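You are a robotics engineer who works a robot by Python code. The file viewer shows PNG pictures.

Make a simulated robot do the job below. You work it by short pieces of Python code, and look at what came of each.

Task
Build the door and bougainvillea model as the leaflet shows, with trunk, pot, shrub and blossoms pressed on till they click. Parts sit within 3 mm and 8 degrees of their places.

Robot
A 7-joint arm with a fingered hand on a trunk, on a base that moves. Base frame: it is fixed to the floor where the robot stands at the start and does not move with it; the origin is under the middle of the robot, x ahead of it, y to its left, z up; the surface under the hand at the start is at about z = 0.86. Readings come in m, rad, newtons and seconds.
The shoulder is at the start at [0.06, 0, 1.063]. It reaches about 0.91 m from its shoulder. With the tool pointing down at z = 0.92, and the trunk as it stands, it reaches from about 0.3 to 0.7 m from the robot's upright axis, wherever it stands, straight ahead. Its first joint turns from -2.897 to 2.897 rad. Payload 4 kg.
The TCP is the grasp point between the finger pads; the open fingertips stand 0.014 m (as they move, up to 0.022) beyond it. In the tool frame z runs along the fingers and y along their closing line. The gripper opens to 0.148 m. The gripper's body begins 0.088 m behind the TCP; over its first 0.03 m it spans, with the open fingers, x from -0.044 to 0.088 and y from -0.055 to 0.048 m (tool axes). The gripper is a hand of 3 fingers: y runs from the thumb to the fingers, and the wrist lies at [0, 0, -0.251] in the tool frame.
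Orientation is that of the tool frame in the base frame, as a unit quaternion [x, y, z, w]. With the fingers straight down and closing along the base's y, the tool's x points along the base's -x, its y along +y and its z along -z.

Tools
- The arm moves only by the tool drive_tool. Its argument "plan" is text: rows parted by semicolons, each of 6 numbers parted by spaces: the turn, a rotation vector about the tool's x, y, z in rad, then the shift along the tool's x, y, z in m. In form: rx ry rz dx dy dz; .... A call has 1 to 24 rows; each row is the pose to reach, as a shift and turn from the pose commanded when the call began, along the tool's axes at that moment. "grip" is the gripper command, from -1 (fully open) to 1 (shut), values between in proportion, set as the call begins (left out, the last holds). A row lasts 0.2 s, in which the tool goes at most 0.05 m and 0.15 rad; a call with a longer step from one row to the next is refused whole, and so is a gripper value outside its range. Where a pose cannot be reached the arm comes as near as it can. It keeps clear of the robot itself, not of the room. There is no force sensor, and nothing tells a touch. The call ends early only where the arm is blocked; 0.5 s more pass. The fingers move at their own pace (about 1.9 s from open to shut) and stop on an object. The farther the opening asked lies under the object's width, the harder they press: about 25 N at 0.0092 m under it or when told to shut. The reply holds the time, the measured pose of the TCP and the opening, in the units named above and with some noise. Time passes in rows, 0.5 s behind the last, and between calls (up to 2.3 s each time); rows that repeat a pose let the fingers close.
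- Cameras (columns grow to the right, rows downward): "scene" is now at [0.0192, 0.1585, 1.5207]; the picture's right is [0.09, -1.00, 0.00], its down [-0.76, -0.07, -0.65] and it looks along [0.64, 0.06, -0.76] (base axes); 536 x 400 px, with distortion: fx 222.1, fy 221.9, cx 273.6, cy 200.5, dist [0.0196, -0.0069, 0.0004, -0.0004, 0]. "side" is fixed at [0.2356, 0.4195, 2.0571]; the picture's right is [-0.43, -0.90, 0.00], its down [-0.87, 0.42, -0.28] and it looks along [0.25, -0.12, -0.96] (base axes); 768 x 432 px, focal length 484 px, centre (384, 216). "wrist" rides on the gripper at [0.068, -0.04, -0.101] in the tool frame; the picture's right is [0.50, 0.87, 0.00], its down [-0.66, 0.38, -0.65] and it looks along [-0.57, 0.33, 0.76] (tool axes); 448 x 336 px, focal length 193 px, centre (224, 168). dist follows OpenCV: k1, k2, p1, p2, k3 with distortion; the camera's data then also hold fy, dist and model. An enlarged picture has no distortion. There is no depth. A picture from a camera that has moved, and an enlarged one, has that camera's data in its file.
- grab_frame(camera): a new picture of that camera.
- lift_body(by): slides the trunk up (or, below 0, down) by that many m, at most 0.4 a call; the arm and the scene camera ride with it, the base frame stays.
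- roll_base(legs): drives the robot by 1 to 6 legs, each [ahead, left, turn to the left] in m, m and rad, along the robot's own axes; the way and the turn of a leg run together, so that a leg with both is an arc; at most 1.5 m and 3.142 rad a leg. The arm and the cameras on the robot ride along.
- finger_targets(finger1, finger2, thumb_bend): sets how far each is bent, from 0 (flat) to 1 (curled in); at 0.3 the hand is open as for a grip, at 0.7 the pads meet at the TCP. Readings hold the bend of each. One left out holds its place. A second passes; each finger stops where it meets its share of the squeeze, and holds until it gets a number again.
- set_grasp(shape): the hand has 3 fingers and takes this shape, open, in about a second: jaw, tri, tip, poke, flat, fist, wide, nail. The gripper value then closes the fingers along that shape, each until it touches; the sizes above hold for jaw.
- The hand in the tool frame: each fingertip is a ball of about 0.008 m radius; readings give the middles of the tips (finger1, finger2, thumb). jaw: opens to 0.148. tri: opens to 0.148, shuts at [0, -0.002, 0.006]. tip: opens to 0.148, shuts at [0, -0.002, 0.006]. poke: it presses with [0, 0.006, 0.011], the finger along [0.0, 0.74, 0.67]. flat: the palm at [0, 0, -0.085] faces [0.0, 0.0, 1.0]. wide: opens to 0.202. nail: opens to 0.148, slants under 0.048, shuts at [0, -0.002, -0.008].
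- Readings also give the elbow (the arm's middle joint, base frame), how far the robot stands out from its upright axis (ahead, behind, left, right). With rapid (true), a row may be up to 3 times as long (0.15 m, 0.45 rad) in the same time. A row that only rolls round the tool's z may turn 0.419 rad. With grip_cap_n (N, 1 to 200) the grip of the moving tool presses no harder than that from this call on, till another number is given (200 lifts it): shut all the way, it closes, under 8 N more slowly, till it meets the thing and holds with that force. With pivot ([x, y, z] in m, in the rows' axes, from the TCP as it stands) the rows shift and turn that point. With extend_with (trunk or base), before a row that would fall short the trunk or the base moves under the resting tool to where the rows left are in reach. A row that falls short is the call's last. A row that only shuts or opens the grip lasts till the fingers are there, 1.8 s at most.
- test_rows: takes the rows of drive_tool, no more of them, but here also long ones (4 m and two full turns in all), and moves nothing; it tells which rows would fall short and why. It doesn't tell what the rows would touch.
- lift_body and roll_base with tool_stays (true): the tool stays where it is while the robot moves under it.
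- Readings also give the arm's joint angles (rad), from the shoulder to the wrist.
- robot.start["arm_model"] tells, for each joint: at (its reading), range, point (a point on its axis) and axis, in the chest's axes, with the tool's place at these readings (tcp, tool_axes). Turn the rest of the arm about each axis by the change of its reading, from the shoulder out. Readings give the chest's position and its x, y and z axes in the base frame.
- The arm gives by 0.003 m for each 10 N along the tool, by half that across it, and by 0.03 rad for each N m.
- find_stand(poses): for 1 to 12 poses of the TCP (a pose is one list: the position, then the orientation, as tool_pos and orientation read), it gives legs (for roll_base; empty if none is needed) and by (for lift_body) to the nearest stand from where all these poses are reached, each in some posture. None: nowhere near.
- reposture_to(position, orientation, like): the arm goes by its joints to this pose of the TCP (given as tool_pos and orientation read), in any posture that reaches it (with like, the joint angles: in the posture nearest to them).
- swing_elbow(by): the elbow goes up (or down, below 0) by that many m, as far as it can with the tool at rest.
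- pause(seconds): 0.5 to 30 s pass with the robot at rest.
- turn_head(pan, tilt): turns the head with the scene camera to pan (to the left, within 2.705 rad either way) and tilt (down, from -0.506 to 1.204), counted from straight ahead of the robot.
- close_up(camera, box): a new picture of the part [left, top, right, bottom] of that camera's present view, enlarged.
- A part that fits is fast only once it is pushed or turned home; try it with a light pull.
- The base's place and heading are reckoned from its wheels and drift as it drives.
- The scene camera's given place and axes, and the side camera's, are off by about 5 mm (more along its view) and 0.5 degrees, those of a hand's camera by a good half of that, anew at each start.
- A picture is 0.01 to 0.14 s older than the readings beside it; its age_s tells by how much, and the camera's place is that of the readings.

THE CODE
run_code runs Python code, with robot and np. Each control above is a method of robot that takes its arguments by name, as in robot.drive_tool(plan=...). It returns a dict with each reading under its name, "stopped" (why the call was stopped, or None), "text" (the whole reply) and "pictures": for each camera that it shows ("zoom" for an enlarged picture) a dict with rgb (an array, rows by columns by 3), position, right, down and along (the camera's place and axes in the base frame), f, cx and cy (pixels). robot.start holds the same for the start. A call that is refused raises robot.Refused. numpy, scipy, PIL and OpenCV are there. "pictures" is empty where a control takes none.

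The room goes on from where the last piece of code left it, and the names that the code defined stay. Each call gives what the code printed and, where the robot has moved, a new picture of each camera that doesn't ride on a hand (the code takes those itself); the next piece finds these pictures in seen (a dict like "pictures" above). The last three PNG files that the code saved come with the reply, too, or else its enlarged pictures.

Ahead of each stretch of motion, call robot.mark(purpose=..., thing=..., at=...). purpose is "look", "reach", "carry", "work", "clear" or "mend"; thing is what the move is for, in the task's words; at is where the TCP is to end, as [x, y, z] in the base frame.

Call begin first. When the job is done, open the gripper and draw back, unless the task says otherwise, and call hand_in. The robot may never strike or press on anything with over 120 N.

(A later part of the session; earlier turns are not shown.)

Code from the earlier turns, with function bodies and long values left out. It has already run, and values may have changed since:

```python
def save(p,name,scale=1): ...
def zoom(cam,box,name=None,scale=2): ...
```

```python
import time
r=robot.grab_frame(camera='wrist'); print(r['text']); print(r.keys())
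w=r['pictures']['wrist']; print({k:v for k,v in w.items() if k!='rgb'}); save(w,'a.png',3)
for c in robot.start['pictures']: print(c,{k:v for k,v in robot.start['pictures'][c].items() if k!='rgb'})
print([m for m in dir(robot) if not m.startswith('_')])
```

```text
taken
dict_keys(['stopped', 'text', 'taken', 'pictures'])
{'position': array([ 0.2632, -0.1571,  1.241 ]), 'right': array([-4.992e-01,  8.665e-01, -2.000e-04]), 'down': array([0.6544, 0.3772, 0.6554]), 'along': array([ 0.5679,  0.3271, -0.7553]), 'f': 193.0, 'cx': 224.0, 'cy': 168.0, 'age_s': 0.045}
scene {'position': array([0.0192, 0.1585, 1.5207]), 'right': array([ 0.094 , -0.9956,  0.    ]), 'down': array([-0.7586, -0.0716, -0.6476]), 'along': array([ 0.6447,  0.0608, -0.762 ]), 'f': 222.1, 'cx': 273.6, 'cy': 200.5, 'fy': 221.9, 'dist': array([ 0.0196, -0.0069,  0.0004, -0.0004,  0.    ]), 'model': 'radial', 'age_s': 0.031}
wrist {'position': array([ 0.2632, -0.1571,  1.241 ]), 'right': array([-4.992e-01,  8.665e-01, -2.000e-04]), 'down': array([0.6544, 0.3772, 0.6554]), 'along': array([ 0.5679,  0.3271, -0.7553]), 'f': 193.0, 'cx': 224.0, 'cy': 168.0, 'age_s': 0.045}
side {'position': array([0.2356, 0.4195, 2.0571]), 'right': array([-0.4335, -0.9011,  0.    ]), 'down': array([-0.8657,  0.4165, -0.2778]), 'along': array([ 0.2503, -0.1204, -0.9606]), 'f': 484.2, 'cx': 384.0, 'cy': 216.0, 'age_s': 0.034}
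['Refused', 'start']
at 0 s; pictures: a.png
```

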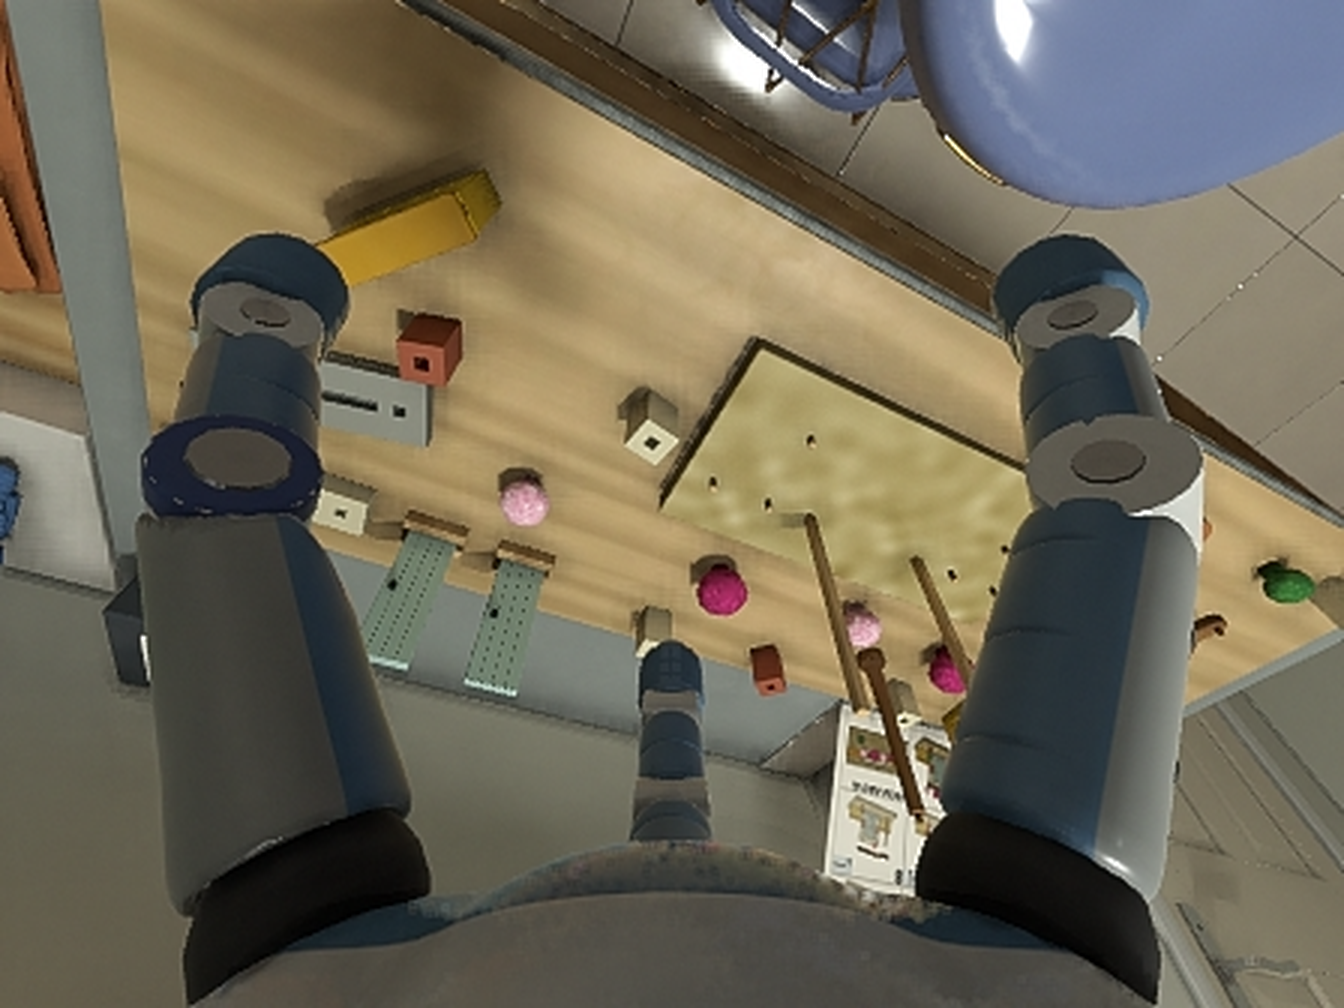

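```python
src='''
import numpy as np, cv2, pickle
from PIL import Image, ImageDraw
from scipy.spatial.transform import Rotation as Rot
from scipy.optimize import least_squares
from scipy import ndimage as ndi
np.set_printoptions(precision=4,suppress=True,linewidth=160)
SIZE={'scene':(536,400),'side':(768,432),'wrist':(448,336)}
def ortho(R):
    U,S,V=np.linalg.svd(R); return U@V
def mosaic(cam,box,k=6,avg=1):
    W,H=SIZE[cam]; bw,bh=W/k,H/k
    bw=int(np.ceil(bw)); bh=int(np.ceil(bh))
    l,t,r,b=[int(round(v)) for v in box]; l=max(l,0);t=max(t,0);r=min(r,W);b=min(b,H)
    nx=max(1,int(np.ceil((r-l-bw)/(bw-4)))+1); ny=max(1,int(np.ceil((b-t-bh)/(bh-4)))+1)
    xs=np.linspace(l,r-bw,nx) if nx>1 else [(l+r-bw)/2]
    ys=np.linspace(t,b-bh,ny) if ny>1 else [(t+b-bh)/2]
    tiles=[]
    for y in ys:
        for x in xs:
            x0=int(min(max(round(x),0),W-bw)); y0=int(min(max(round(y),0),H-bh))
            for _ in range(avg):
                tiles.append(robot.close_up(camera=cam,box=[x0,y0,x0+bw,y0+bh])['pictures']['zoom'])
    f=float(np.median([z['f'] for z in tiles]))
    ext=np.array([[-z['cx']*f/z['f'],-z['cy']*f/z['f'],(z['rgb'].shape[1]-z['cx'])*f/z['f'],(z['rgb'].shape[0]-z['cy'])*f/z['f']] for z in tiles])
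    x0,y0=np.floor(ext[:,:2].min(0)); x1,y1=np.ceil(ext[:,2:].max(0))
    acc=np.zeros((int(y1-y0),int(x1-x0),3),np.float32); wt=np.zeros(acc.shape[:2],np.float32)
    for z in tiles:
        s=f/z['f']; M=np.array([[s,0,s*(0.5-z['cx'])-x0-0.5],[0,s,s*(0.5-z['cy'])-y0-0.5]])
        h,w=z['rgb'].shape[:2]
        wy=np.minimum(np.arange(h),np.arange(h)[::-1]); wx=np.minimum(np.arange(w),np.arange(w)[::-1])
        ww=np.clip(np.minimum(wy[:,None],wx[None,:])-1,0.001,12).astype(np.float32)
        a=cv2.warpAffine(z['rgb'].astype(np.float32),M,acc.shape[1::-1],flags=cv2.INTER_CUBIC,borderMode=cv2.BORDER_REPLICATE)
        w_=cv2.warpAffine(ww,M,acc.shape[1::-1],flags=cv2.INTER_LINEAR)
        acc+=a*w_[...,None]; wt+=w_
    rgb=np.clip(acc/np.maximum(wt,1e-6)[...,None],0,255).astype(np.uint8)
    Cs=np.array([z['position'] for z in tiles]); Rs=np.array([[z['right'],z['down'],z['along']] for z in tiles])
    return dict(cam=cam,rgb=rgb,f=f,cx=-x0-0.5,cy=-y0-0.5,C=Cs.mean(0),R=ortho(Rs.mean(0)).T,Csd=Cs.std(0),n=len(tiles))
def crop(v,box,name,scale=2,grid=0,img=None):
    l,t,r,b=[int(round(x)) for x in box]
    im=Image.fromarray(v['rgb'] if img is None else img).crop((l,t,r,b)); im=im.resize((int(im.width*scale),int(im.height*scale)),Image.BICUBIC)
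    if grid:
        d=ImageDraw.Draw(im)
        for x in range((l//grid+1)*grid,r,grid): d.line([((x-l+.5)*scale,0),((x-l+.5)*scale,8)],fill=(255,255,0)); d.text(((x-l)*scale+2,8),str(x),fill=(255,255,0))
        for y in range((t//grid+1)*grid,b,grid): d.line([(0,(y-t+.5)*scale),(8,(y-t+.5)*scale)],fill=(255,255,0)); d.text((10,(y-t)*scale-4),str(y),fill=(255,255,0))
    if name: im.save(name)
    return im
'''
open('lib1.py','w').write(src); exec(src)
t0=time.time()
S0=mosaic('scene',[115,145,440,268]); print(time.time()-t0,S0['rgb'].shape,S0['f'],S0['Csd'],S0['n'])
D0=mosaic('side',[195,55,640,395]); print(time.time()-t0,D0['rgb'].shape,D0['f'],D0['Csd'],D0['n'])
W0=mosaic('wrist',[40,40,448,290]); print(time.time()-t0,W0['rgb'].shape,W0['f'],W0['Csd'],W0['n'])
save(S0,'a.png');save(D0,'b.png',0.6);save(W0,'c.png',0.6)
pickle.dump((S0,D0,W0),open('v0.pkl','wb'))
```

```text
6.7950990200042725 (728, 1917, 3) 1312.9 [0. 0. 0.] 8
33.087724447250366 (2040, 2671, 3) 2905.3 [0. 0. 0.] 20
62.52012538909912 (1496, 2438, 3) 1152.6 [0. 0. 0.] 30
at 0 s; pictures: a.png, b.png, c.png
```

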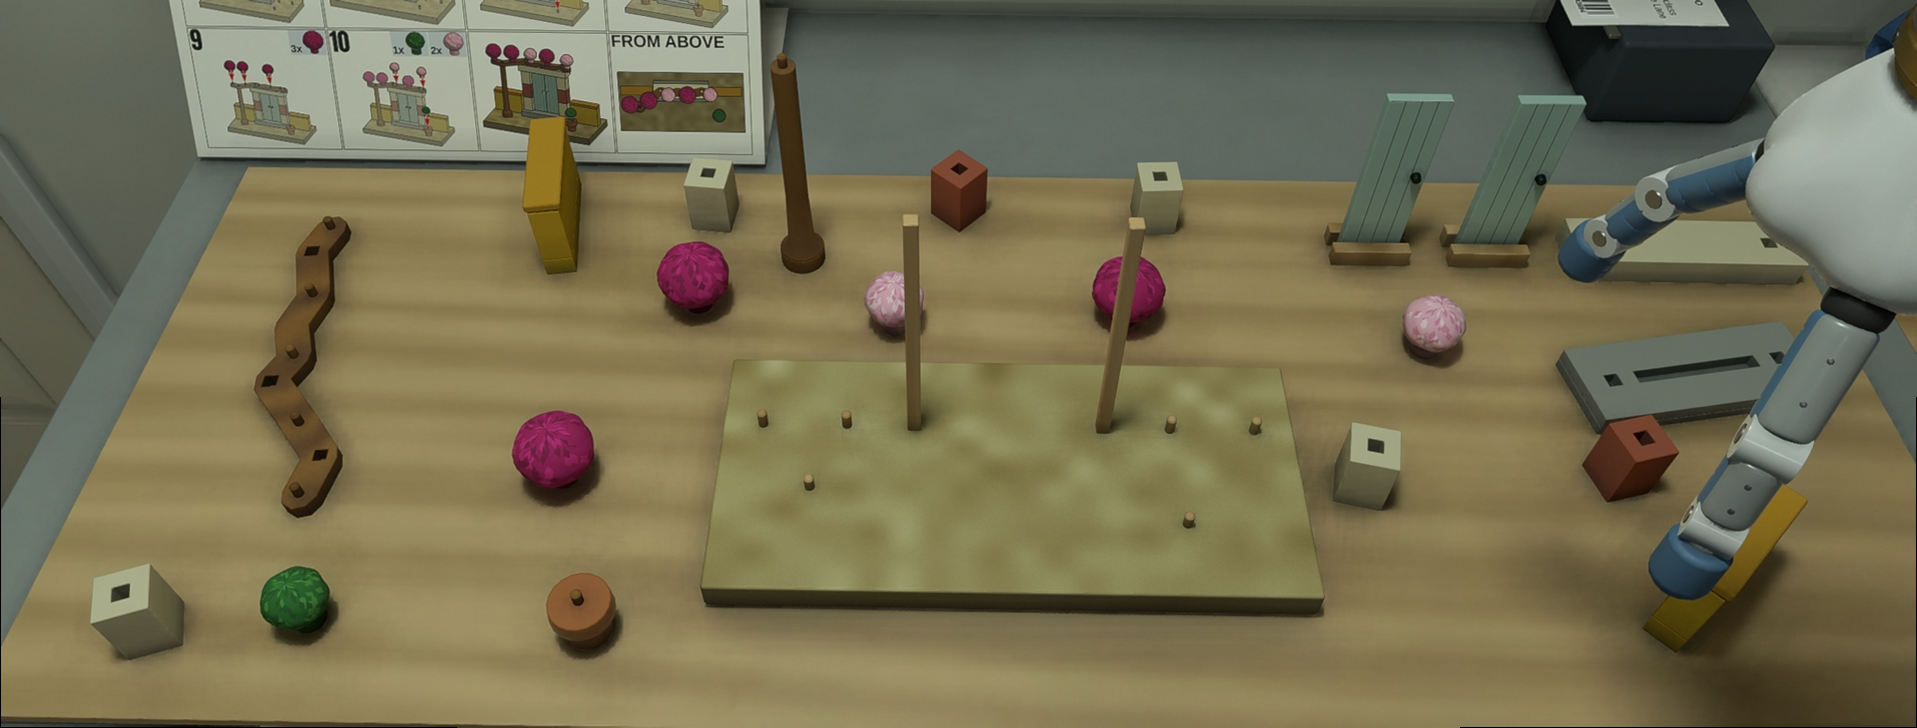

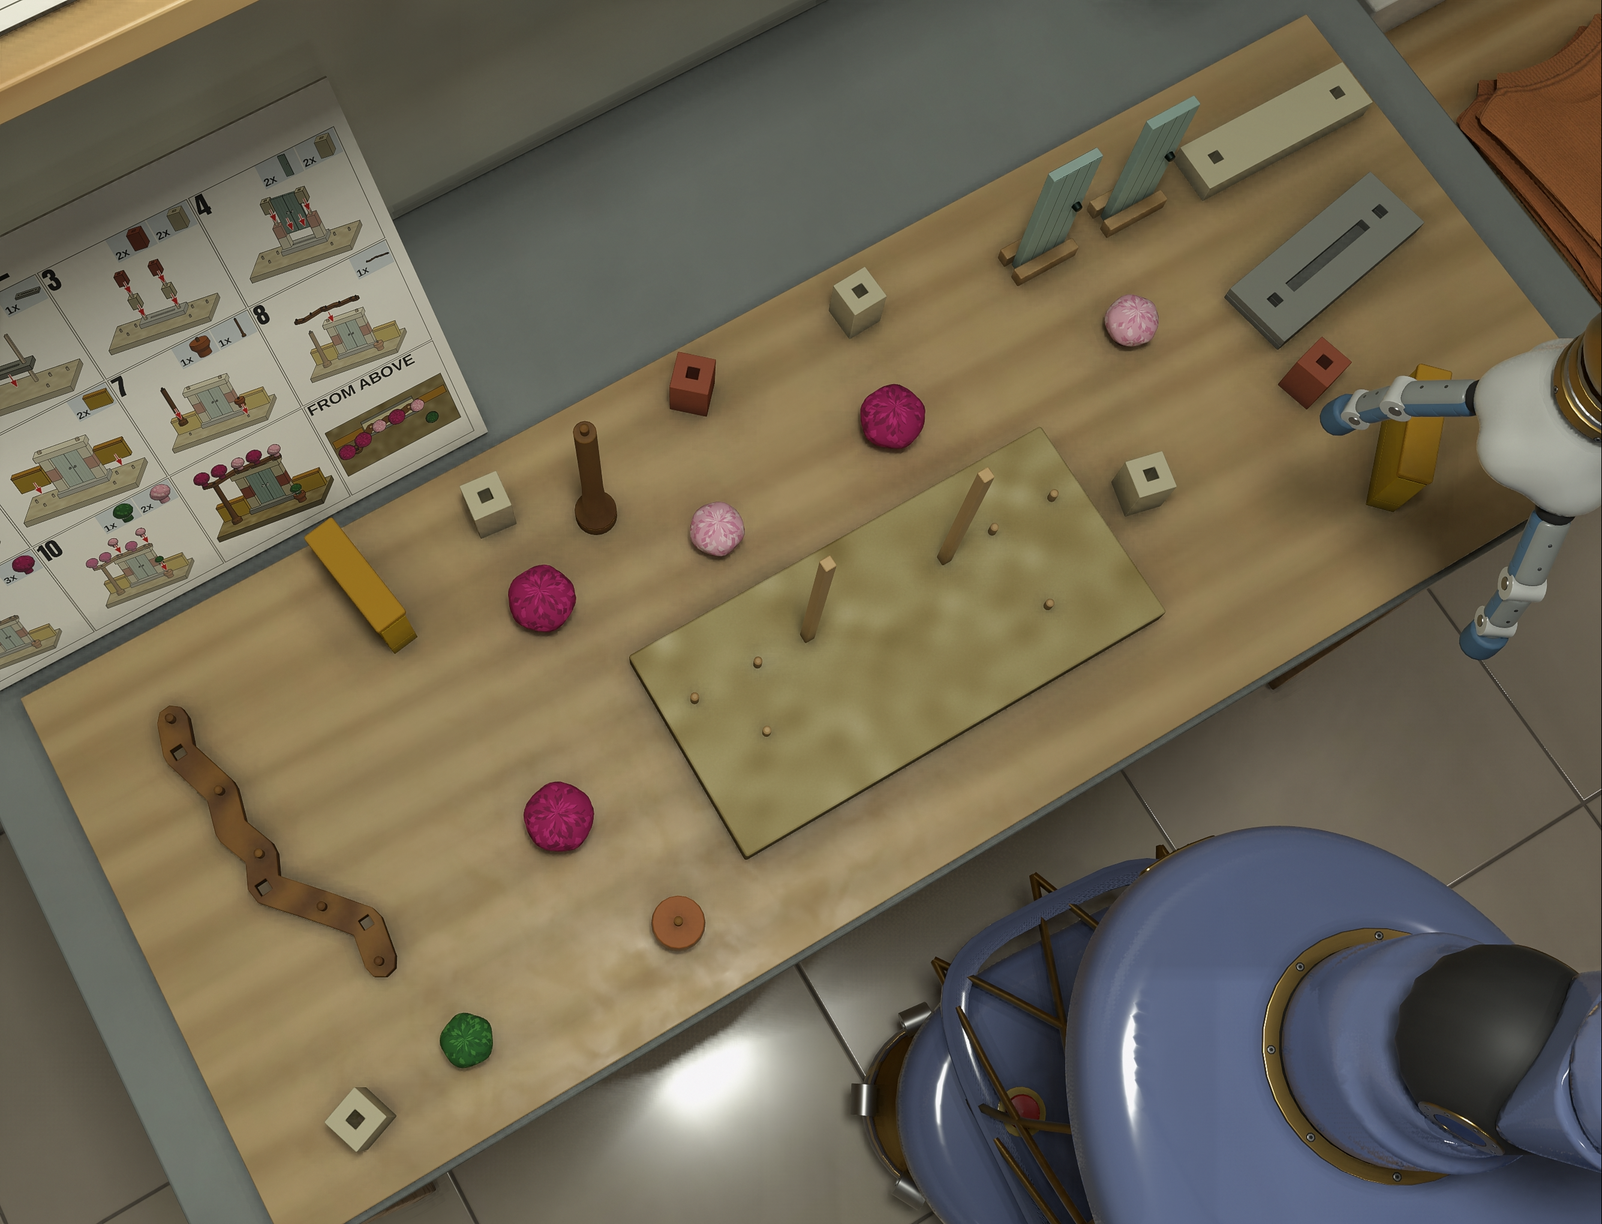

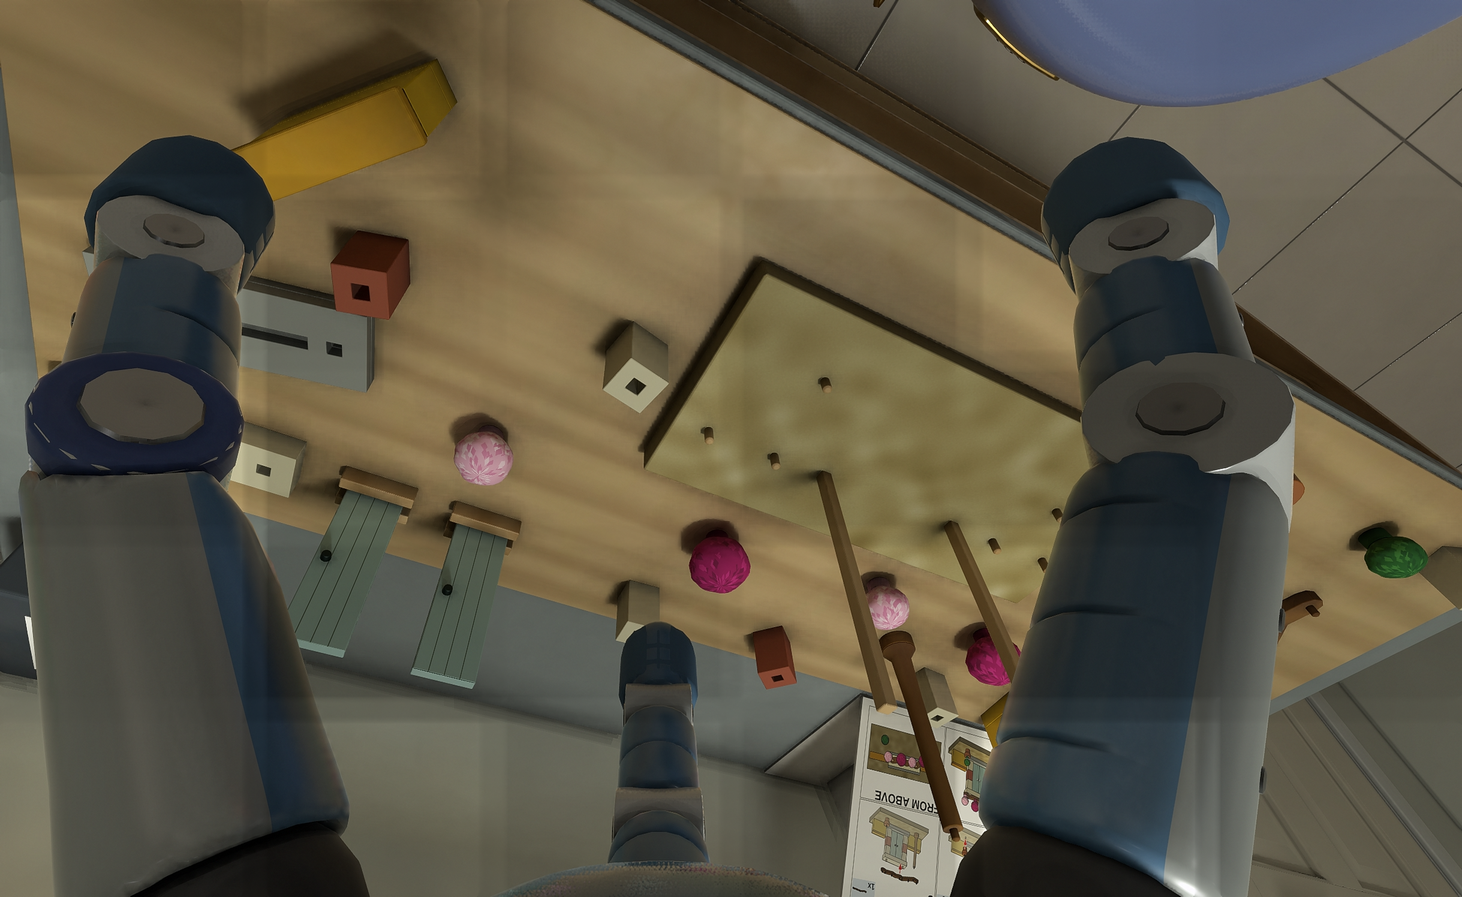

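```python
P={
'rodL':((911,220),(827,564),None),
'rodR':((1137,223),(985.5,476),(885,709)),
'cFL':((734,360),(630,657),None),'cFR':((1280,369),(1040,427),(645,468)),'cNL':((701,587),(745,856),None),'cNR':((1323,598),(1165,612),(765,273)),
'pLo':((762,413),(694.5,696),None),'pLi':((846,414),(757.5,660),(996,549)),'pT':((809,479),(766.5,731),None),
'pRi':((1171,420),(993,528),(774,465)),'pRo':((1256,421),(1053,493),(708,439)),'pP':((1189,517),(1049,603),(826,388)),
'B1':((1376,446),(1151,474),(635,386)),'R1':((1643.5,437.5),(1325,361),(360,291)),'B2':((1160,176),(860,291),None),'R2':((959,169),(692.5,373),(778,678)),
'B3':((708,173),(485,496),(938,717)),'B4':((120,593),(355,1119),None),
'sillL':((1613,380),(1275,299),(334,349)),'sillR':((1778,357),(1380,211),None),'linL':(None,(1215,157),(263,470)),'linR':((1769,243),(1337,92),None),
'vh1':((311,251),(178,753),None),'vh2':((269,381),(263,887),None),'vh3':((320,455),(365.5,922),None),
'vp1':((328,220),(170,718),None),'vp2':((310,287),(219,790),None),'vp3':((292,349),(259,853),None),'vp4':((296,416),(322,906),None),'vp5':((294,486),(379,961),None),
'pot':((575,594),(678,921),None),'trunk':((782,58),(584.5,429),(957,836)),
'd1FL':((1387,100),(1053,182),(475,683)),'d1FR':((1453,101),(1103,156),(411,671)),'d2FL':((1520,102),(1151,129),(345,652)),'d2FR':((1585,103),(1200,104),None),
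'k1':((1416,178),(1077,207),(447,590)),'k2':((1541,180),(1170,157),(325,555)),
'matFL':((248,168),(22,701),None),
'M1':((693,275),(542,598),(992,660)),'M2':((553,449),(559,817),None),'M3':((1129,289),(892.5,417),(720,564)),
'K1':((894,299),(717,529),(886,607)),'K2':((1434,323),(1132,320),(483,458)),'G':((295,599),(467,1040),(1396,556)),
'w1a':((524,208),(376,631),None),'w1b':((560,206),(404,612),None),'w1c':((531,118),(305,535),None),'w1d':((566,117),(332,518),None),'w1e':((546,272),(395,653),None),'w1f':((577,270),(417,637),None),
'w2a':(None,(1399,475),(427,142)),'w2b':((1727,600),(1428,487),(401,85)),'w2c':((1643,628),(1367,501),(458,100)),'w2d':((1677,651),(1393,511),(438,60)),'w2e':((1807,501),(1451,371),None),'w2f':((1784,487),(1419,365),None),
}
def proj(v,X,d=None):
    C,R=v['C'],v['R']
    if d is not None: C=C+d[:3]; R=Rot.from_rotvec(d[3:6]).as_matrix()@R
    Y=(np.asarray(X)-C)@R
    return np.stack([v['cx']+v['f']*Y[...,0]/Y[...,2],v['cy']+v['f']*Y[...,1]/Y[...,2]],-1)
def ray(v,uv):
    d=v['R']@np.array([(uv[0]-v['cx'])/v['f'],(uv[1]-v['cy'])/v['f'],1]); return d/np.linalg.norm(d)
def tri(obs):
    A=np.zeros((3,3));b=np.zeros(3)
    for v,uv in obs:
        d=ray(v,uv);M=np.eye(3)-np.outer(d,d);A+=M;b+=M@v['C']
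    return np.linalg.solve(A,b)
def onz(v,uv,z):
    d=ray(v,uv); return v['C']+d*(z-v['C'][2])/d[2]
VS=[S0,D0,W0];sc=[1,0.6,0.6]
O={k:[(i,(np.array(p)+.5)/sc[i]-.5) for i,p in enumerate(ps) if p is not None] for k,ps in P.items()}
names=list(P); X0=np.array([tri([(VS[i],uv) for i,uv in O[k]]) for k in names])
sig=np.array([[.005]*3+[.008]*3,[.005]*3+[.008]*3,[.003]*3+[.005]*3])
def res(x):
    d=x[:18].reshape(3,6);X=x[18:].reshape(-1,3);r=[(d/sig).ravel()]
    for k,Xk in zip(names,X):
        for i,uv in O[k]: r.append((proj(VS[i],Xk,d[i])-uv)/1.2)
    g=lambda n:X[names.index(n)]
    for grp in (['cFL','cFR','cNL','cNR'],['B1','B2','B3','B4','R1','R2'],['rodL','rodR']):
        z=np.array([g(n)[2] for n in grp]); r.append((z-z.mean())/0.0005)
    return np.concatenate(r)
s=least_squares(res,np.r_[np.zeros(18),X0.ravel()],loss='soft_l1',x_scale=0.001)
d0=s.x[:18].reshape(3,6);X=s.x[18:].reshape(-1,3);print(d0)
PT={}
for k,Xk in zip(names,X):
    PT[k]=Xk; print(k,Xk,[np.round(np.linalg.norm(proj(VS[i],Xk,d0[i])-uv),1) for i,uv in O[k]])
```

```text
[[-0.0032 -0.0014  0.0032  0.0002  0.0037 -0.0014]
 [ 0.008  -0.0012 -0.0003  0.0015  0.0004 -0.001 ]
 [-0.0006  0.0009 -0.0009 -0.0001  0.0039  0.0024]]
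rodL [0.4728 0.2117 1.0613] [np.float64(0.4), np.float64(0.3)]
rodR [0.481  0.1001 1.0614] [np.float64(0.2), np.float64(1.3), np.float64(1.0)]
cFL [0.5125 0.3285 0.887 ] [np.float64(0.9), np.float64(0.4)]
cFR [ 0.5375 -0.0081  0.887 ] [np.float64(0.9), np.float64(0.7), np.float64(1.1)]
cNL [0.3556 0.3173 0.8867] [np.float64(1.2), np.float64(0.7)]
cNR [ 0.3803 -0.0201  0.8867] [np.float64(0.8), np.float64(0.8), np.float64(1.1)]
pLo [0.4661 0.3016 0.8985] [np.float64(0.2), np.float64(0.1)]
pLi [0.4702 0.2519 0.8972] [np.float64(1.2), np.float64(0.5), np.float64(1.1)]
pT [0.4239 0.2678 0.8961] [np.float64(1.0), np.float64(0.6)]
pRi [0.4845 0.0609 0.8967] [np.float64(0.1), np.float64(2.2), np.float64(1.2)]
pRo [0.4881 0.011  0.8968] [np.float64(0.3), np.float64(0.3), np.float64(0.2)]
pP [0.4196 0.0521 0.8952] [np.float64(0.6), np.float64(0.6), np.float64(0.9)]
B1 [ 0.4679 -0.053   0.909 ] [np.float64(0.3), np.float64(0.1), np.float64(0.1)]
R1 [ 0.4875 -0.2063  0.909 ] [np.float64(0.8), np.float64(1.8), np.float64(1.0)]
B2 [0.6801 0.0656 0.9091] [np.float64(0.4), np.float64(0.2)]
R2 [0.675  0.202  0.9092] [np.float64(0.3), np.float64(0.6), np.float64(0.7)]
B3 [0.6549 0.3718 0.909 ] [np.float64(0.4), np.float64(0.4), np.float64(1.0)]
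B4 [0.3124 0.6135 0.909 ] [np.float64(0.6), np.float64(0.3)]
sillL [ 0.5516 -0.2141  0.8821] [np.float64(0.3), np.float64(0.8), np.float64(0.6)]
sillR [ 0.5793 -0.3216  0.8827] [np.float64(0.7), np.float64(0.5)]
linL [ 0.6708 -0.2326  0.8857] [np.float64(0.6), np.float64(0.5)]
linR [ 0.6783 -0.3446  0.8851] [np.float64(0.3), np.float64(0.2)]
vh1 [0.5882 0.6354 0.8768] [np.float64(0.2), np.float64(0.1)]
vh2 [0.4783 0.6171 0.8765] [np.float64(0.8), np.float64(0.5)]
vh3 [0.4274 0.5642 0.8758] [np.float64(0.1), np.float64(0.1)]
vp1 [0.6112 0.6302 0.8839] [np.float64(0.0), np.float64(0.0)]
vp2 [0.5505 0.6182 0.8836] [np.float64(0.2), np.float64(0.1)]
vp3 [0.4997 0.6099 0.8821] [np.float64(0.7), np.float64(0.5)]
vp4 [0.4485 0.5851 0.8835] [np.float64(0.4), np.float64(0.3)]
vp5 [0.3988 0.5648 0.8853] [np.float64(0.3), np.float64(0.2)]
pot [0.335  0.3771 0.9058] [np.float64(0.2), np.float64(0.1)]
trunk [0.6218 0.3034 1.0373] [np.float64(0.6), np.float64(1.7), np.float64(2.9)]
d1FL [ 0.6597 -0.06    1.0017] [np.float64(1.3), np.float64(0.5), np.float64(0.4)]
d1FR [ 0.6613 -0.0991  1.0042] [np.float64(1.6), np.float64(0.9), np.float64(2.7)]
d2FL [ 0.6655 -0.1394  1.0021] [np.float64(0.3), np.float64(0.1), np.float64(0.1)]
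d2FR [ 0.6672 -0.1785  1.0031] [np.float64(0.5), np.float64(0.4)]
k1 [ 0.6585 -0.093   0.9418] [np.float64(0.3), np.float64(0.3), np.float64(0.4)]
k2 [ 0.6646 -0.1729  0.941 ] [np.float64(0.1), np.float64(0.6), np.float64(0.4)]
matFL [0.6726 0.7216 0.8672] [np.float64(0.5), np.float64(0.3)]
M1 [0.5756 0.366  0.8937] [np.float64(1.8), np.float64(0.7), np.float64(1.8)]
M2 [0.4319 0.4187 0.8951] [np.float64(0.4), np.float64(0.3)]
M3 [0.5879 0.0856 0.8951] [np.float64(0.6), np.float64(0.5), np.float64(0.8)]
K1 [0.5679 0.2347 0.892 ] [np.float64(0.5), np.float64(0.7), np.float64(0.9)]
K2 [ 0.5802 -0.1071  0.8914] [np.float64(0.2), np.float64(0.3), np.float64(0.2)]
G [0.3272 0.5326 0.8889] [np.float64(0.5), np.float64(0.2), np.float64(0.2)]
w1a [0.5932 0.4769 0.927 ] [np.float64(0.1), np.float64(0.1)]
w1b [0.5974 0.4547 0.9265] [np.float64(0.6), np.float64(0.4)]
w1c [0.674  0.4939 0.9324] [np.float64(1.4), np.float64(0.7)]
w1d [0.6782 0.4725 0.9306] [np.float64(0.8), np.float64(0.4)]
w1e [0.5903 0.4742 0.8699] [np.float64(0.8), np.float64(0.5)]
w1f [0.5951 0.4555 0.8679] [np.float64(0.8), np.float64(0.5)]
w2a [ 0.3891 -0.1961  0.9307] [np.float64(0.9), np.float64(0.5)]
w2b [ 0.3747 -0.2126  0.9261] [np.float64(1.1), np.float64(1.9), np.float64(0.6)]
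w2c [ 0.3879 -0.1971  0.8689] [np.float64(0.3), np.float64(6.9), np.float64(0.8)]
w2d [ 0.3756 -0.2109  0.8699] [np.float64(1.7), np.float64(0.8), np.float64(0.5)]
w2e [ 0.4396 -0.2722  0.9269] [np.float64(0.4), np.float64(0.4)]
w2f [ 0.4552 -0.2624  0.915 ] [np.float64(15.5), np.float64(1.5)]
at 0 s; pictures: none, as the robot has not moved
```

```python
src2='''
def Rz(a): c,s=np.cos(a),np.sin(a); return np.array([[c,-s,0],[s,c,0],[0,0,1.]])
def rv(v): return cv2.Rodrigues(np.asarray(v,float).reshape(3,1))[0]
PAR={};PRI={}
def setp(n,val,sig=None,mean=None):
    PAR[n]=np.array(val,float)
    if sig is not None: PRI[n]=(np.array(val if mean is None else mean,float),np.ones(len(PAR[n]))*np.array(sig,float))
def box(c,h): return ('box',np.array(c,float),np.array(h,float))
def boxz(x,y,z0,z1,lx,ly): return box((x,y,(z0+z1)/2),(lx/2,ly/2,(z1-z0)/2))
def rect(x,y,z,lx,ly): return ('rect',np.array([x,y,z]),np.array([lx/2,ly/2]))
def cyl(x,y,z0,z1,r0,r1=None,e=(1,1,1)): return ('cyl',np.array([x,y,z0,z1,r0,r0 if r1 is None else r1]),e)
def sph(x,y,z,r,rz=None): return ('sph',np.array([x,y,z]),np.array([r,r,r if rz is None else rz]))
def seg(a,b): return ('seg',np.array(a,float),np.array(b,float))
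def nseg(L): return int(np.clip(L/0.003,3,26))
def samples(prims,C,ns=None):
    Ps=[];Ts=[];out=[];ids=[];k=0
    def N(L):
        nonlocal k
        n=nseg(L) if ns is None else ns[k]
        k+=1; out.append(n); return n
    def line(a,b,i):
        L=np.linalg.norm(b-a);n=N(L);m=min(0.25,0.0015/max(L,1e-6)) if ns is None else None
        t=np.linspace(0.25,0.75,3) if n==3 else (np.arange(n)+0.75)/(n+0.5)
        Ps.append(a+t[:,None]*(b-a));Ts.append(np.tile((b-a)/max(L,1e-9),(n,1)));ids.append(np.full(n,i))
    for i,p in enumerate(prims):
        if p[0]=='box':
            c,h=p[1],p[2]
            for ax in range(3):
                o=[j for j in range(3) if j!=ax]
                for s1 in(-1,1):
                    for s2 in(-1,1):
                        a=c.copy();a[o[0]]+=s1*h[o[0]];a[o[1]]+=s2*h[o[1]];b=a.copy();a[ax]-=h[ax];b[ax]+=h[ax];line(a,b,i)
        elif p[0]=='rect':
            c,h=p[1],p[2];q=[c+np.array([sx*h[0],sy*h[1],0]) for sx,sy in((-1,-1),(1,-1),(1,1),(-1,1))]
            for j in range(4): line(q[j],q[(j+1)%4],i)
        elif p[0]=='seg': line(p[1],p[2],i)
        elif p[0]=='cyl':
            x,y,z0,z1,r0,r1=p[1];e=p[2]
            d=C[:2]-[x,y];D=np.linalg.norm(d);a0=np.arctan2(d[1],d[0])
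            rc=r0+(r1-r0)*(C[2]-z0)/(z1-z0);da=np.arccos(np.clip(rc/D,-1,1))
            if e[0]:
                for s in(-1,1):
                    u=np.array([np.cos(a0+s*da),np.sin(a0+s*da),0]);line(np.array([x,y,z0])+r0*u,np.array([x,y,z1])+r1*u,i)
            for z,r,on in((z0,r0,e[1]),(z1,r1,e[2])):
                if on:
                    n=N(max(2*np.pi*r,0.036));a=np.arange(n)*2*np.pi/n
                    Ps.append(np.c_[x+r*np.cos(a),y+r*np.sin(a),np.full(n,z)]);Ts.append(np.c_[-np.sin(a),np.cos(a),np.zeros(n)]);ids.append(np.full(n,i))
        elif p[0]=='sph':
            c,r=p[1],p[2];d=(C-c)/r;D=np.linalg.norm(d);d/=D;u=np.cross(d,[0.3,0.9,0.01]);u/=np.linalg.norm(u);w=np.cross(d,u)
            n=48;a=np.arange(n)*2*np.pi/n;rr=np.sqrt(max(1-1/D**2,0))
            Ps.append(c+r*(d/D+rr*(np.cos(a)[:,None]*u+np.sin(a)[:,None]*w)));Ts.append(r/r.max()*(-np.sin(a)[:,None]*u+np.cos(a)[:,None]*w));ids.append(np.full(n,i))
    return np.concatenate(Ps),np.concatenate(Ts),out,np.concatenate(ids)
def hits(prims,Pp,C,grow=0.):
    D=C-Pp;hit=np.zeros(len(Pp),bool)
    for p in prims:
        if p[0]=='box':
            h=p[2]+grow
            with np.errstate(divide='ignore',invalid='ignore'):
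                t1=(p[1]-h-Pp)/D;t2=(p[1]+h-Pp)/D
            a=np.minimum(t1,t2).max(1);b=np.maximum(t1,t2).min(1);hit|=(b>np.maximum(a,1e-5))&(a<1)
        elif p[0]=='cyl':
            x,y,z0,z1,r0,r1=p[1]
            ta=(z0-grow-Pp[:,2])/D[:,2];tb=(z1+grow-Pp[:,2])/D[:,2];lo=np.clip(np.minimum(ta,tb),1e-5,1);hi=np.clip(np.maximum(ta,tb),0,1)
            q=Pp[:,:2]-[x,y];tc=-(q*D[:,:2]).sum(1)/np.maximum((D[:,:2]**2).sum(1),1e-12)
            for t in(lo,hi,np.clip(tc,lo,np.maximum(hi,lo))):
                z=Pp[:,2]+t*D[:,2];r=r0+(r1-r0)*np.clip((z-z0)/(z1-z0),0,1)+grow
                hit|=(hi>lo)&(np.linalg.norm(q+t[:,None]*D[:,:2],axis=1)<r)
        elif p[0]=='sph':
            r=p[2]+grow;q=(Pp-p[1])/r;d=D/r;t=np.clip(-(q*d).sum(1)/(d*d).sum(1),1e-5,1);hit|=np.linalg.norm(q+t[:,None]*d,axis=1)<1
    return hit
def hitcaps(caps,Pp,C):
    hit=np.zeros(len(Pp),bool);D=C-Pp
    for a,b,r in caps:
        n=max(2,int(np.linalg.norm(b-a)/(0.5*r))+1)
        for c in np.linspace(a,b,n):
            q=Pp-c;t=np.clip(-(q*D).sum(1)/(D*D).sum(1),0,1);hit|=np.linalg.norm(q+t[:,None]*D,axis=1)<r
    return hit
GEO={}   # type -> (fn(PAR), deps)
def pose6(p): return p[:3],rv([p[4],p[5],0])@Rz(p[3])
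# an instance: dict(type, pose=fn(PAR)->(t,R), deps=[...])
def campose(v,Pm=None):
    Pm=Pm or PAR
    d=Pm['cam_'+v['cam']];C=v['C']+v['R']@d[:3];R=v['R']@rv(d[3:])
    if v.get('own'):
        e=Pm[v['own']];Q=rv(e[3:]);pv=v.get('pivot',C);C=pv+Q@(C-pv)+e[:3];R=Q@R
    if v.get('odo'):
        o=Pm[v['odo']];Q=Rz(o[2]);pv=np.array([0.48,0.15,0]);C=pv+Q@(C-pv)+[o[0],o[1],0];R=Q@R
    return C,R
def camdeps(v): return ['cam_'+v['cam']]+[v[k] for k in('own','odo') if v.get(k)]
def pj(v,X,CR=None):
    C,R=CR or campose(v);Y=(np.asarray(X)-C)@R
    return np.stack([v['cx']+v['f']*Y[...,0]/Y[...,2],v['cy']+v['f']*Y[...,1]/Y[...,2]],-1)
def cal(v):
    C,R=campose(v);return dict(v,C=C,R=R)
def prep(v):
    if 'g' not in v:
        v['g']=[ndi.gaussian_filter(v['rgb'][...,c].astype(np.float32),0.7) for c in range(3)]
        v['valid']=ndi.binary_erosion(v['rgb'].max(2)>0,iterations=3)
    return v['g']
def visible(v,ins,allins):
    C,R=campose(v);t,Q=ins['pose'](PAR);pr=GEO[ins['type']][0](PAR);Co=(C-t)@Q
    Pp,T,ns,ids=samples(pr,Co);Pw=Pp@Q.T+t
    ok=~hits(pr,Pp,Co,-0.00015)&(((Pw-C)@R)[:,2]>0.02)
    for i,p in enumerate(pr):
        if p[0]=='rect' and Co[2]<p[1][2]: ok[ids==i]=False
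    if ins.get('nobottom',True): ok&=~((Pp[:,2]<1e-5)&(np.abs(T[:,2])<0.1))
    if ins.get('filt'): ok&=ins['filt'](Pp,T,ids)
    uv=pj(v,Pw,(C,R));h,w=v['rgb'].shape[:2];ok&=(uv[:,0]>8)&(uv[:,0]<w-9)&(uv[:,1]>8)&(uv[:,1]<h-9)
    if ok.any():
        for o in allins:
            if o is ins: continue
            t2,Q2=o['pose'](PAR);ok[ok]&=~hits(GEO[o['type']][0](PAR),(Pw[ok]-t2)@Q2,(C-t2)@Q2,o.get('grow',-0.0002))
            if not ok.any(): break
    if ok.any() and v.get('caps'): ok[ok]&=~hitcaps(v['caps'],Pw[ok],C)
    d=pj(v,Pw+1e-4*T@Q.T,(C,R))-uv;L=np.linalg.norm(d,axis=1);tt=d/np.maximum(L,1e-9)[:,None]
    return ok,uv,tt,ns,ids
def search(v,uv,tt,rng,thr=2.0):
    g=prep(v);nn=np.c_[-tt[:,1],tt[:,0]];s=np.arange(-rng-2,rng+2.01,0.5);al=np.array([-2.,-1,0,1,2])
    X=uv[:,None,None,:]+s[None,:,None,None]*nn[:,None,None,:]+al[None,None,:,None]*tt[:,None,None,:]
    pr=np.stack([ndi.map_coordinates(c,[X[...,1],X[...,0]],order=1,mode='nearest').mean(2) for c in g],-1)
    G=np.linalg.norm(pr[:,2:]-pr[:,:-2],axis=-1);s=s[1:-1]
    pk=(G[:,1:-1]>=G[:,:-2])&(G[:,1:-1]>G[:,2:]);sc=np.where(pk,np.sqrt(G[:,1:-1])*np.exp(-0.5*(s[1:-1]/(0.8*rng))**2),0)
    j=sc.argmax(1)+1;i=np.arange(len(uv));a,b,c=G[i,j-1],G[i,j],G[i,j+1]
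    off=s[j]+0.25*(a-c)/np.minimum(a-2*b+c,-1e-6)
    ok=(sc.max(1)>0)&(b>thr)&(np.abs(off)<=rng)&v['valid'][np.clip(uv[:,1].astype(int),0,v['valid'].shape[0]-1),np.clip(uv[:,0].astype(int),0,v['valid'].shape[1]-1)]
    return ok,uv+off[:,None]*nn,nn,np.clip(b/8,0.2,1)
def fit(jobs,free,rngs=(8,5,3,2,2),verbose=True,extra=None,thr=2.0):
    # jobs: list of (view,[instances to fit],[all instances in that view])
    idx={};n=0
    for k in free: idx[k]=slice(n,n+len(PAR[k]));n+=len(PAR[k])
    for rng in rngs:
        blocks=[]
        for v,inss,allins in jobs:
            for ins in inss:
                ok,uv,tt,ns,ids=visible(v,ins,allins)
                if ok.sum()<3: continue
                I=np.nonzero(ok)[0];g,q,nn,w=search(v,uv[I],tt[I],rng*v.get('rs',1),thr)
                if g.sum()<3: continue
                blocks.append((v,ins,ns,I[g],q[g],nn[g],w[g]*ins.get('w',1)*v.get('w',1),len(I)))
        def resid(b):
            v,ins,ns,I,q,nn,w,_=b;C,R=campose(v);t,Q=ins['pose'](PAR)
            Pp=samples(GEO[ins['type']][0](PAR),(C-t)@Q,ns)[0][I]
            return ((pj(v,Pp@Q.T+t,(C,R))-q)*nn).sum(1)
        Js=[]
        for b in blocks:
            deps=[k for k in dict.fromkeys(camdeps(b[0])+b[1]['deps']+GEO[b[1]['type']][1]) if k in idx]
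            r0=resid(b);cols=[];J=[]
            for k in deps:
                for j in range(len(PAR[k])):
                    if k in PRI and PRI[k][1][j]<1e-6: continue
                    PAR[k][j]+=1e-5;J.append((resid(b)-r0)/1e-5);PAR[k][j]-=1e-5;cols.append(idx[k].start+j)
            Js.append((r0,np.array(J).T.reshape(len(r0),len(cols)),np.array(cols,int)))
        H0=np.eye(n)*1e-3;g0=np.zeros(n)
        for k in free:
            if k in PRI:
                m,sg=PRI[k];sg=np.maximum(sg,1e-8);ii=np.arange(n)[idx[k]];H0[ii,ii]+=1/sg**2;g0[ii]+=(PAR[k]-m)/sg**2
        if extra:
            r0=extra();J=np.zeros((len(r0),n))
            for k in free:
                for j in range(len(PAR[k])):
                    PAR[k][j]+=1e-6;J[:,idx[k].start+j]=(extra()-r0)/1e-6;PAR[k][j]-=1e-6
            H0+=J.T@J;g0+=J.T@r0
        dx=np.zeros(n)
        for it in range(8):
            H=H0.copy();g=g0.copy()
            for b,(r0,J,cols) in zip(blocks,Js):
                rs=b[0].get('rs',1);c=max(0.5,rng/4)*rs*(2 if it<2 else 1)
                r=r0+J@dx[cols];w=b[6]/(1+(r/c)**2)**1.5/(1.0*rs)**2
                H[np.ix_(cols,cols)]+=J.T@(J*w[:,None]);g[cols]+=J.T@(w*r0)
            dg=1/np.sqrt(np.diag(H));dx=-dg*np.linalg.solve(H*dg[:,None]*dg,g*dg)
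        for k in free: PAR[k]+=dx[idx[k]]
    cov=np.linalg.inv(H*dg[:,None]*dg)*dg[:,None]*dg;SD={k:np.sqrt(np.diag(cov))[idx[k]] for k in free}
    if verbose:
        txt=[]
        for b in blocks:
            r=resid(b);txt.append('%s/%s %d/%d med%.2f'%(b[0].get('name',b[0]['cam']),b[1].get('name',b[1]['type']),(np.abs(r)<1.2*b[0].get('rs',1)).sum(),b[7],np.median(np.abs(r))))
        print('; '.join(txt))
    return SD
def overlay(v,inss,allins,name,box=None,scale=2,pad=30,maxw=1500,dots=True):
    pts=[]
    for ins in inss:
        ok,uv,tt,ns,ids=visible(v,ins,allins);pts.append(uv[ok])
    pts=np.concatenate(pts);h,w=v['rgb'].shape[:2]
    if box is None: box=[0,0,w,h] if len(pts)==0 else [max(0,pts[:,0].min()-pad),max(0,pts[:,1].min()-pad),min(w,pts[:,0].max()+pad),min(h,pts[:,1].max()+pad)]
    box=[int(round(x)) for x in box];scale=min(scale,maxw/(box[2]-box[0]),1100/(box[3]-box[1]))
    im=crop(v,box,None,scale);d=ImageDraw.Draw(im)
    if dots:
        for x,y in (pts-box[:2]+.5)*scale-.5: d.ellipse([x-1,y-1,x+1,y+1],fill=(0,255,255))
    if name: im.save(name)
    return im
def hcat(ims,name):
    H=max(i.height for i in ims);im=Image.new('RGB',(sum(i.width for i in ims),H));x=0
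    for i in ims: im.paste(i,(x,0));x+=i.width
    im.save(name)
'''
open('lib2.py','w').write(src2); exec(src2)
for i,(c,v) in enumerate(zip(['scene','side','wrist'],VS)):
    Rr=v['R']; setp('cam_'+c,np.r_[Rr.T@d0[i,:3],Rr.T@d0[i,3:]],[[.004,.004,.007,.007,.007,.007],[.004,.004,.007,.007,.007,.007],[.0025,.0025,.004,.004,.004,.004]][i],np.zeros(6))
setp('table',[0.868,0,0],[0.02,0.006,0.006])
def tz(Pm,x,y): return Pm['table'][0]
# base dims: thickness, front, back, length, rod side, rod height, rod spacing
setp('dBase',[0.019,0.114,0.044,0.338,0.008,0.174,0.112],0.01)
setp('dPeg',[0.096,0.146,-0.045,0.115,-0.068,-0.099,0.003,0.0095],0.01)
def gBase(Pm):
    T,fr,bk,L,a,H,s=Pm['dBase'];p=Pm['dPeg']
    o=[boxz((bk-fr)/2,0,0,T,fr+bk,L),boxz(0,s/2,T,T+H,a,a),boxz(0,-s/2,T,T+H,a,a)]
    for x,y in[(0,p[0]),(0,p[1]),(0,-p[0]),(0,-p[1]),(p[2],p[3]),(p[4],p[5])]: o.append(cyl(x,y,T,T+p[7],p[6]))
    return o
GEO['base']=(gBase,['dBase','dPeg'])
setp('dBlock',[0.03,0.041,0.01],0.01)
GEO['block']=(lambda Pm:[boxz(0,0,0,Pm['dBlock'][1],Pm['dBlock'][0],Pm['dBlock'][0]),rect(0,0,Pm['dBlock'][1],Pm['dBlock'][2],Pm['dBlock'][2])],['dBlock'])
setp('dSill',[0.06,0.154,0.014,0.01,0.081,0.01,0.],0.01)
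def gSill(Pm):
    w,L,T,sw,sl,h,o=Pm['dSill'];s=Pm['dBase'][6]
    return [boxz(o,0,0,T,w,L),rect(0,s/2,T,h,h),rect(0,-s/2,T,h,h),rect(0,0,T,sw,sl)]
GEO['sill']=(gSill,['dSill','dBase'])
setp('dLin',[0.04,0.15,0.018,0.01],0.01)
def gLin(Pm):
    w,L,T,h=Pm['dLin'];s=Pm['dBase'][6]
    return [boxz(0,0,0,T,w,L),rect(0,s/2,T,h,h),rect(0,-s/2,T,h,h)]
GEO['lintel']=(gLin,['dLin','dBase'])
setp('dDoor',[0.008,0.039,0.134],0.01)
GEO['door']=(lambda Pm:[boxz(0,0,0,Pm['dDoor'][2],Pm['dDoor'][0],Pm['dDoor'][1])],['dDoor'])
setp('dWall',[0.019,0.082,0.062,0.022,0.006,0.083],0.01)
def gWall(Pm):
    w,L,H,cw,ch,cl=Pm['dWall']
    return [boxz(0,0,0,H-ch,w,L),boxz(0,0,H-ch,H,cw,cl)]
GEO['wall']=(gWall,['dWall'])
OBJ={}
def ontable(name,typ,x,y,yaw):
    k='p_'+name;setp(k,[x,y,yaw],[0.02,0.02,0.5])
    OBJ[name]=dict(name=name,type=typ,deps=[k,'table'],pose=lambda Pm,k=k:(np.array([Pm[k][0],Pm[k][1],Pm['table'][0]]),Rz(Pm[k][2])))
def yawof(a,b): d=a-b; return np.arctan2(d[1],d[0])-np.pi/2
m=(PT['rodL']+PT['rodR'])/2; ontable('base','base',m[0],m[1],yawof(PT['cFL'],PT['cFR']))
m=(PT['sillL']+PT['sillR'])/2; ontable('sill','sill',m[0],m[1],yawof(PT['sillL'],PT['sillR']))
m=(PT['linL']+PT['linR'])/2; ontable('lintel','lintel',m[0],m[1],yawof(PT['linL'],PT['linR']))
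Dc=cal(D0)
def dz(p,z): return onz(Dc,(np.array(p)+.5)/0.6-.5,z)
for n,a,b in[('B1',(1125,465),(1163,452)),('R1',(1300,363),(1327,338)),('B2',(838,286),(868,268)),('R2',(676,351),(715,357)),('B3',(461,484),(498,472)),('B4',(325,1121),(356,1087))]:
    a,b=dz(a,0.909),dz(b,0.909);print(n,np.linalg.norm(a-b),yawof(a,b));ontable(n,'block',PT[n][0],PT[n][1],yawof(a,b))
for n in('d1','d2'):
    m=(PT[n+'FL']+PT[n+'FR'])/2;ontable(n,'door',m[0]+0.004,m[1],0.07);OBJ[n]['filt']=lambda Pp,T,ids:Pp[:,2]>0.03
m=(PT['w1a']+PT['w1b']+PT['w1c']+PT['w1d'])/4;ontable('w1','wall',m[0],m[1],yawof(PT['w1c'],PT['w1a']))
m=(PT['w2a']+PT['w2e'])/2;ontable('w2','wall',m[0],m[1],yawof(PT['w2b'],PT['w2e']))
ALL=list(OBJ.values())
overlay(S0,ALL,ALL,'a.png',maxw=1900);overlay(D0,ALL,ALL,'b.png',maxw=1900)
for n in ['sill','lintel']:
  pass
print([dz(p,0.882) for p in[(1232,289),(1372,172),(1424,222),(1284,336)]],[dz(p,0.886) for p in[(1181,148),(1342,63),(1372,102),(1208,187)]])
```

```text
B1 0.02891352989277251 -0.10959324230550305
R1 0.028584654023087696 0.28876380950728775
B2 0.026206093834424328 0.12353683063869592
R2 0.028127310476320336 -0.6147102519815052
B3 0.026997824470714537 -0.11573904619390829
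B4 0.027603062854854827 0.38949386657474316
[array([ 0.5726, -0.1901,  0.882 ]), array([ 0.6098, -0.3342,  0.882 ]), array([ 0.5575, -0.3469,  0.882 ]), array([ 0.5237, -0.2051,  0.882 ])] [array([ 0.6882, -0.213 ,  0.886 ]), array([ 0.6977, -0.3605,  0.886 ]), array([ 0.659 , -0.3632,  0.886 ]), array([ 0.6511, -0.2147,  0.886 ])]
at 0 s; pictures: a.png, b.png
```

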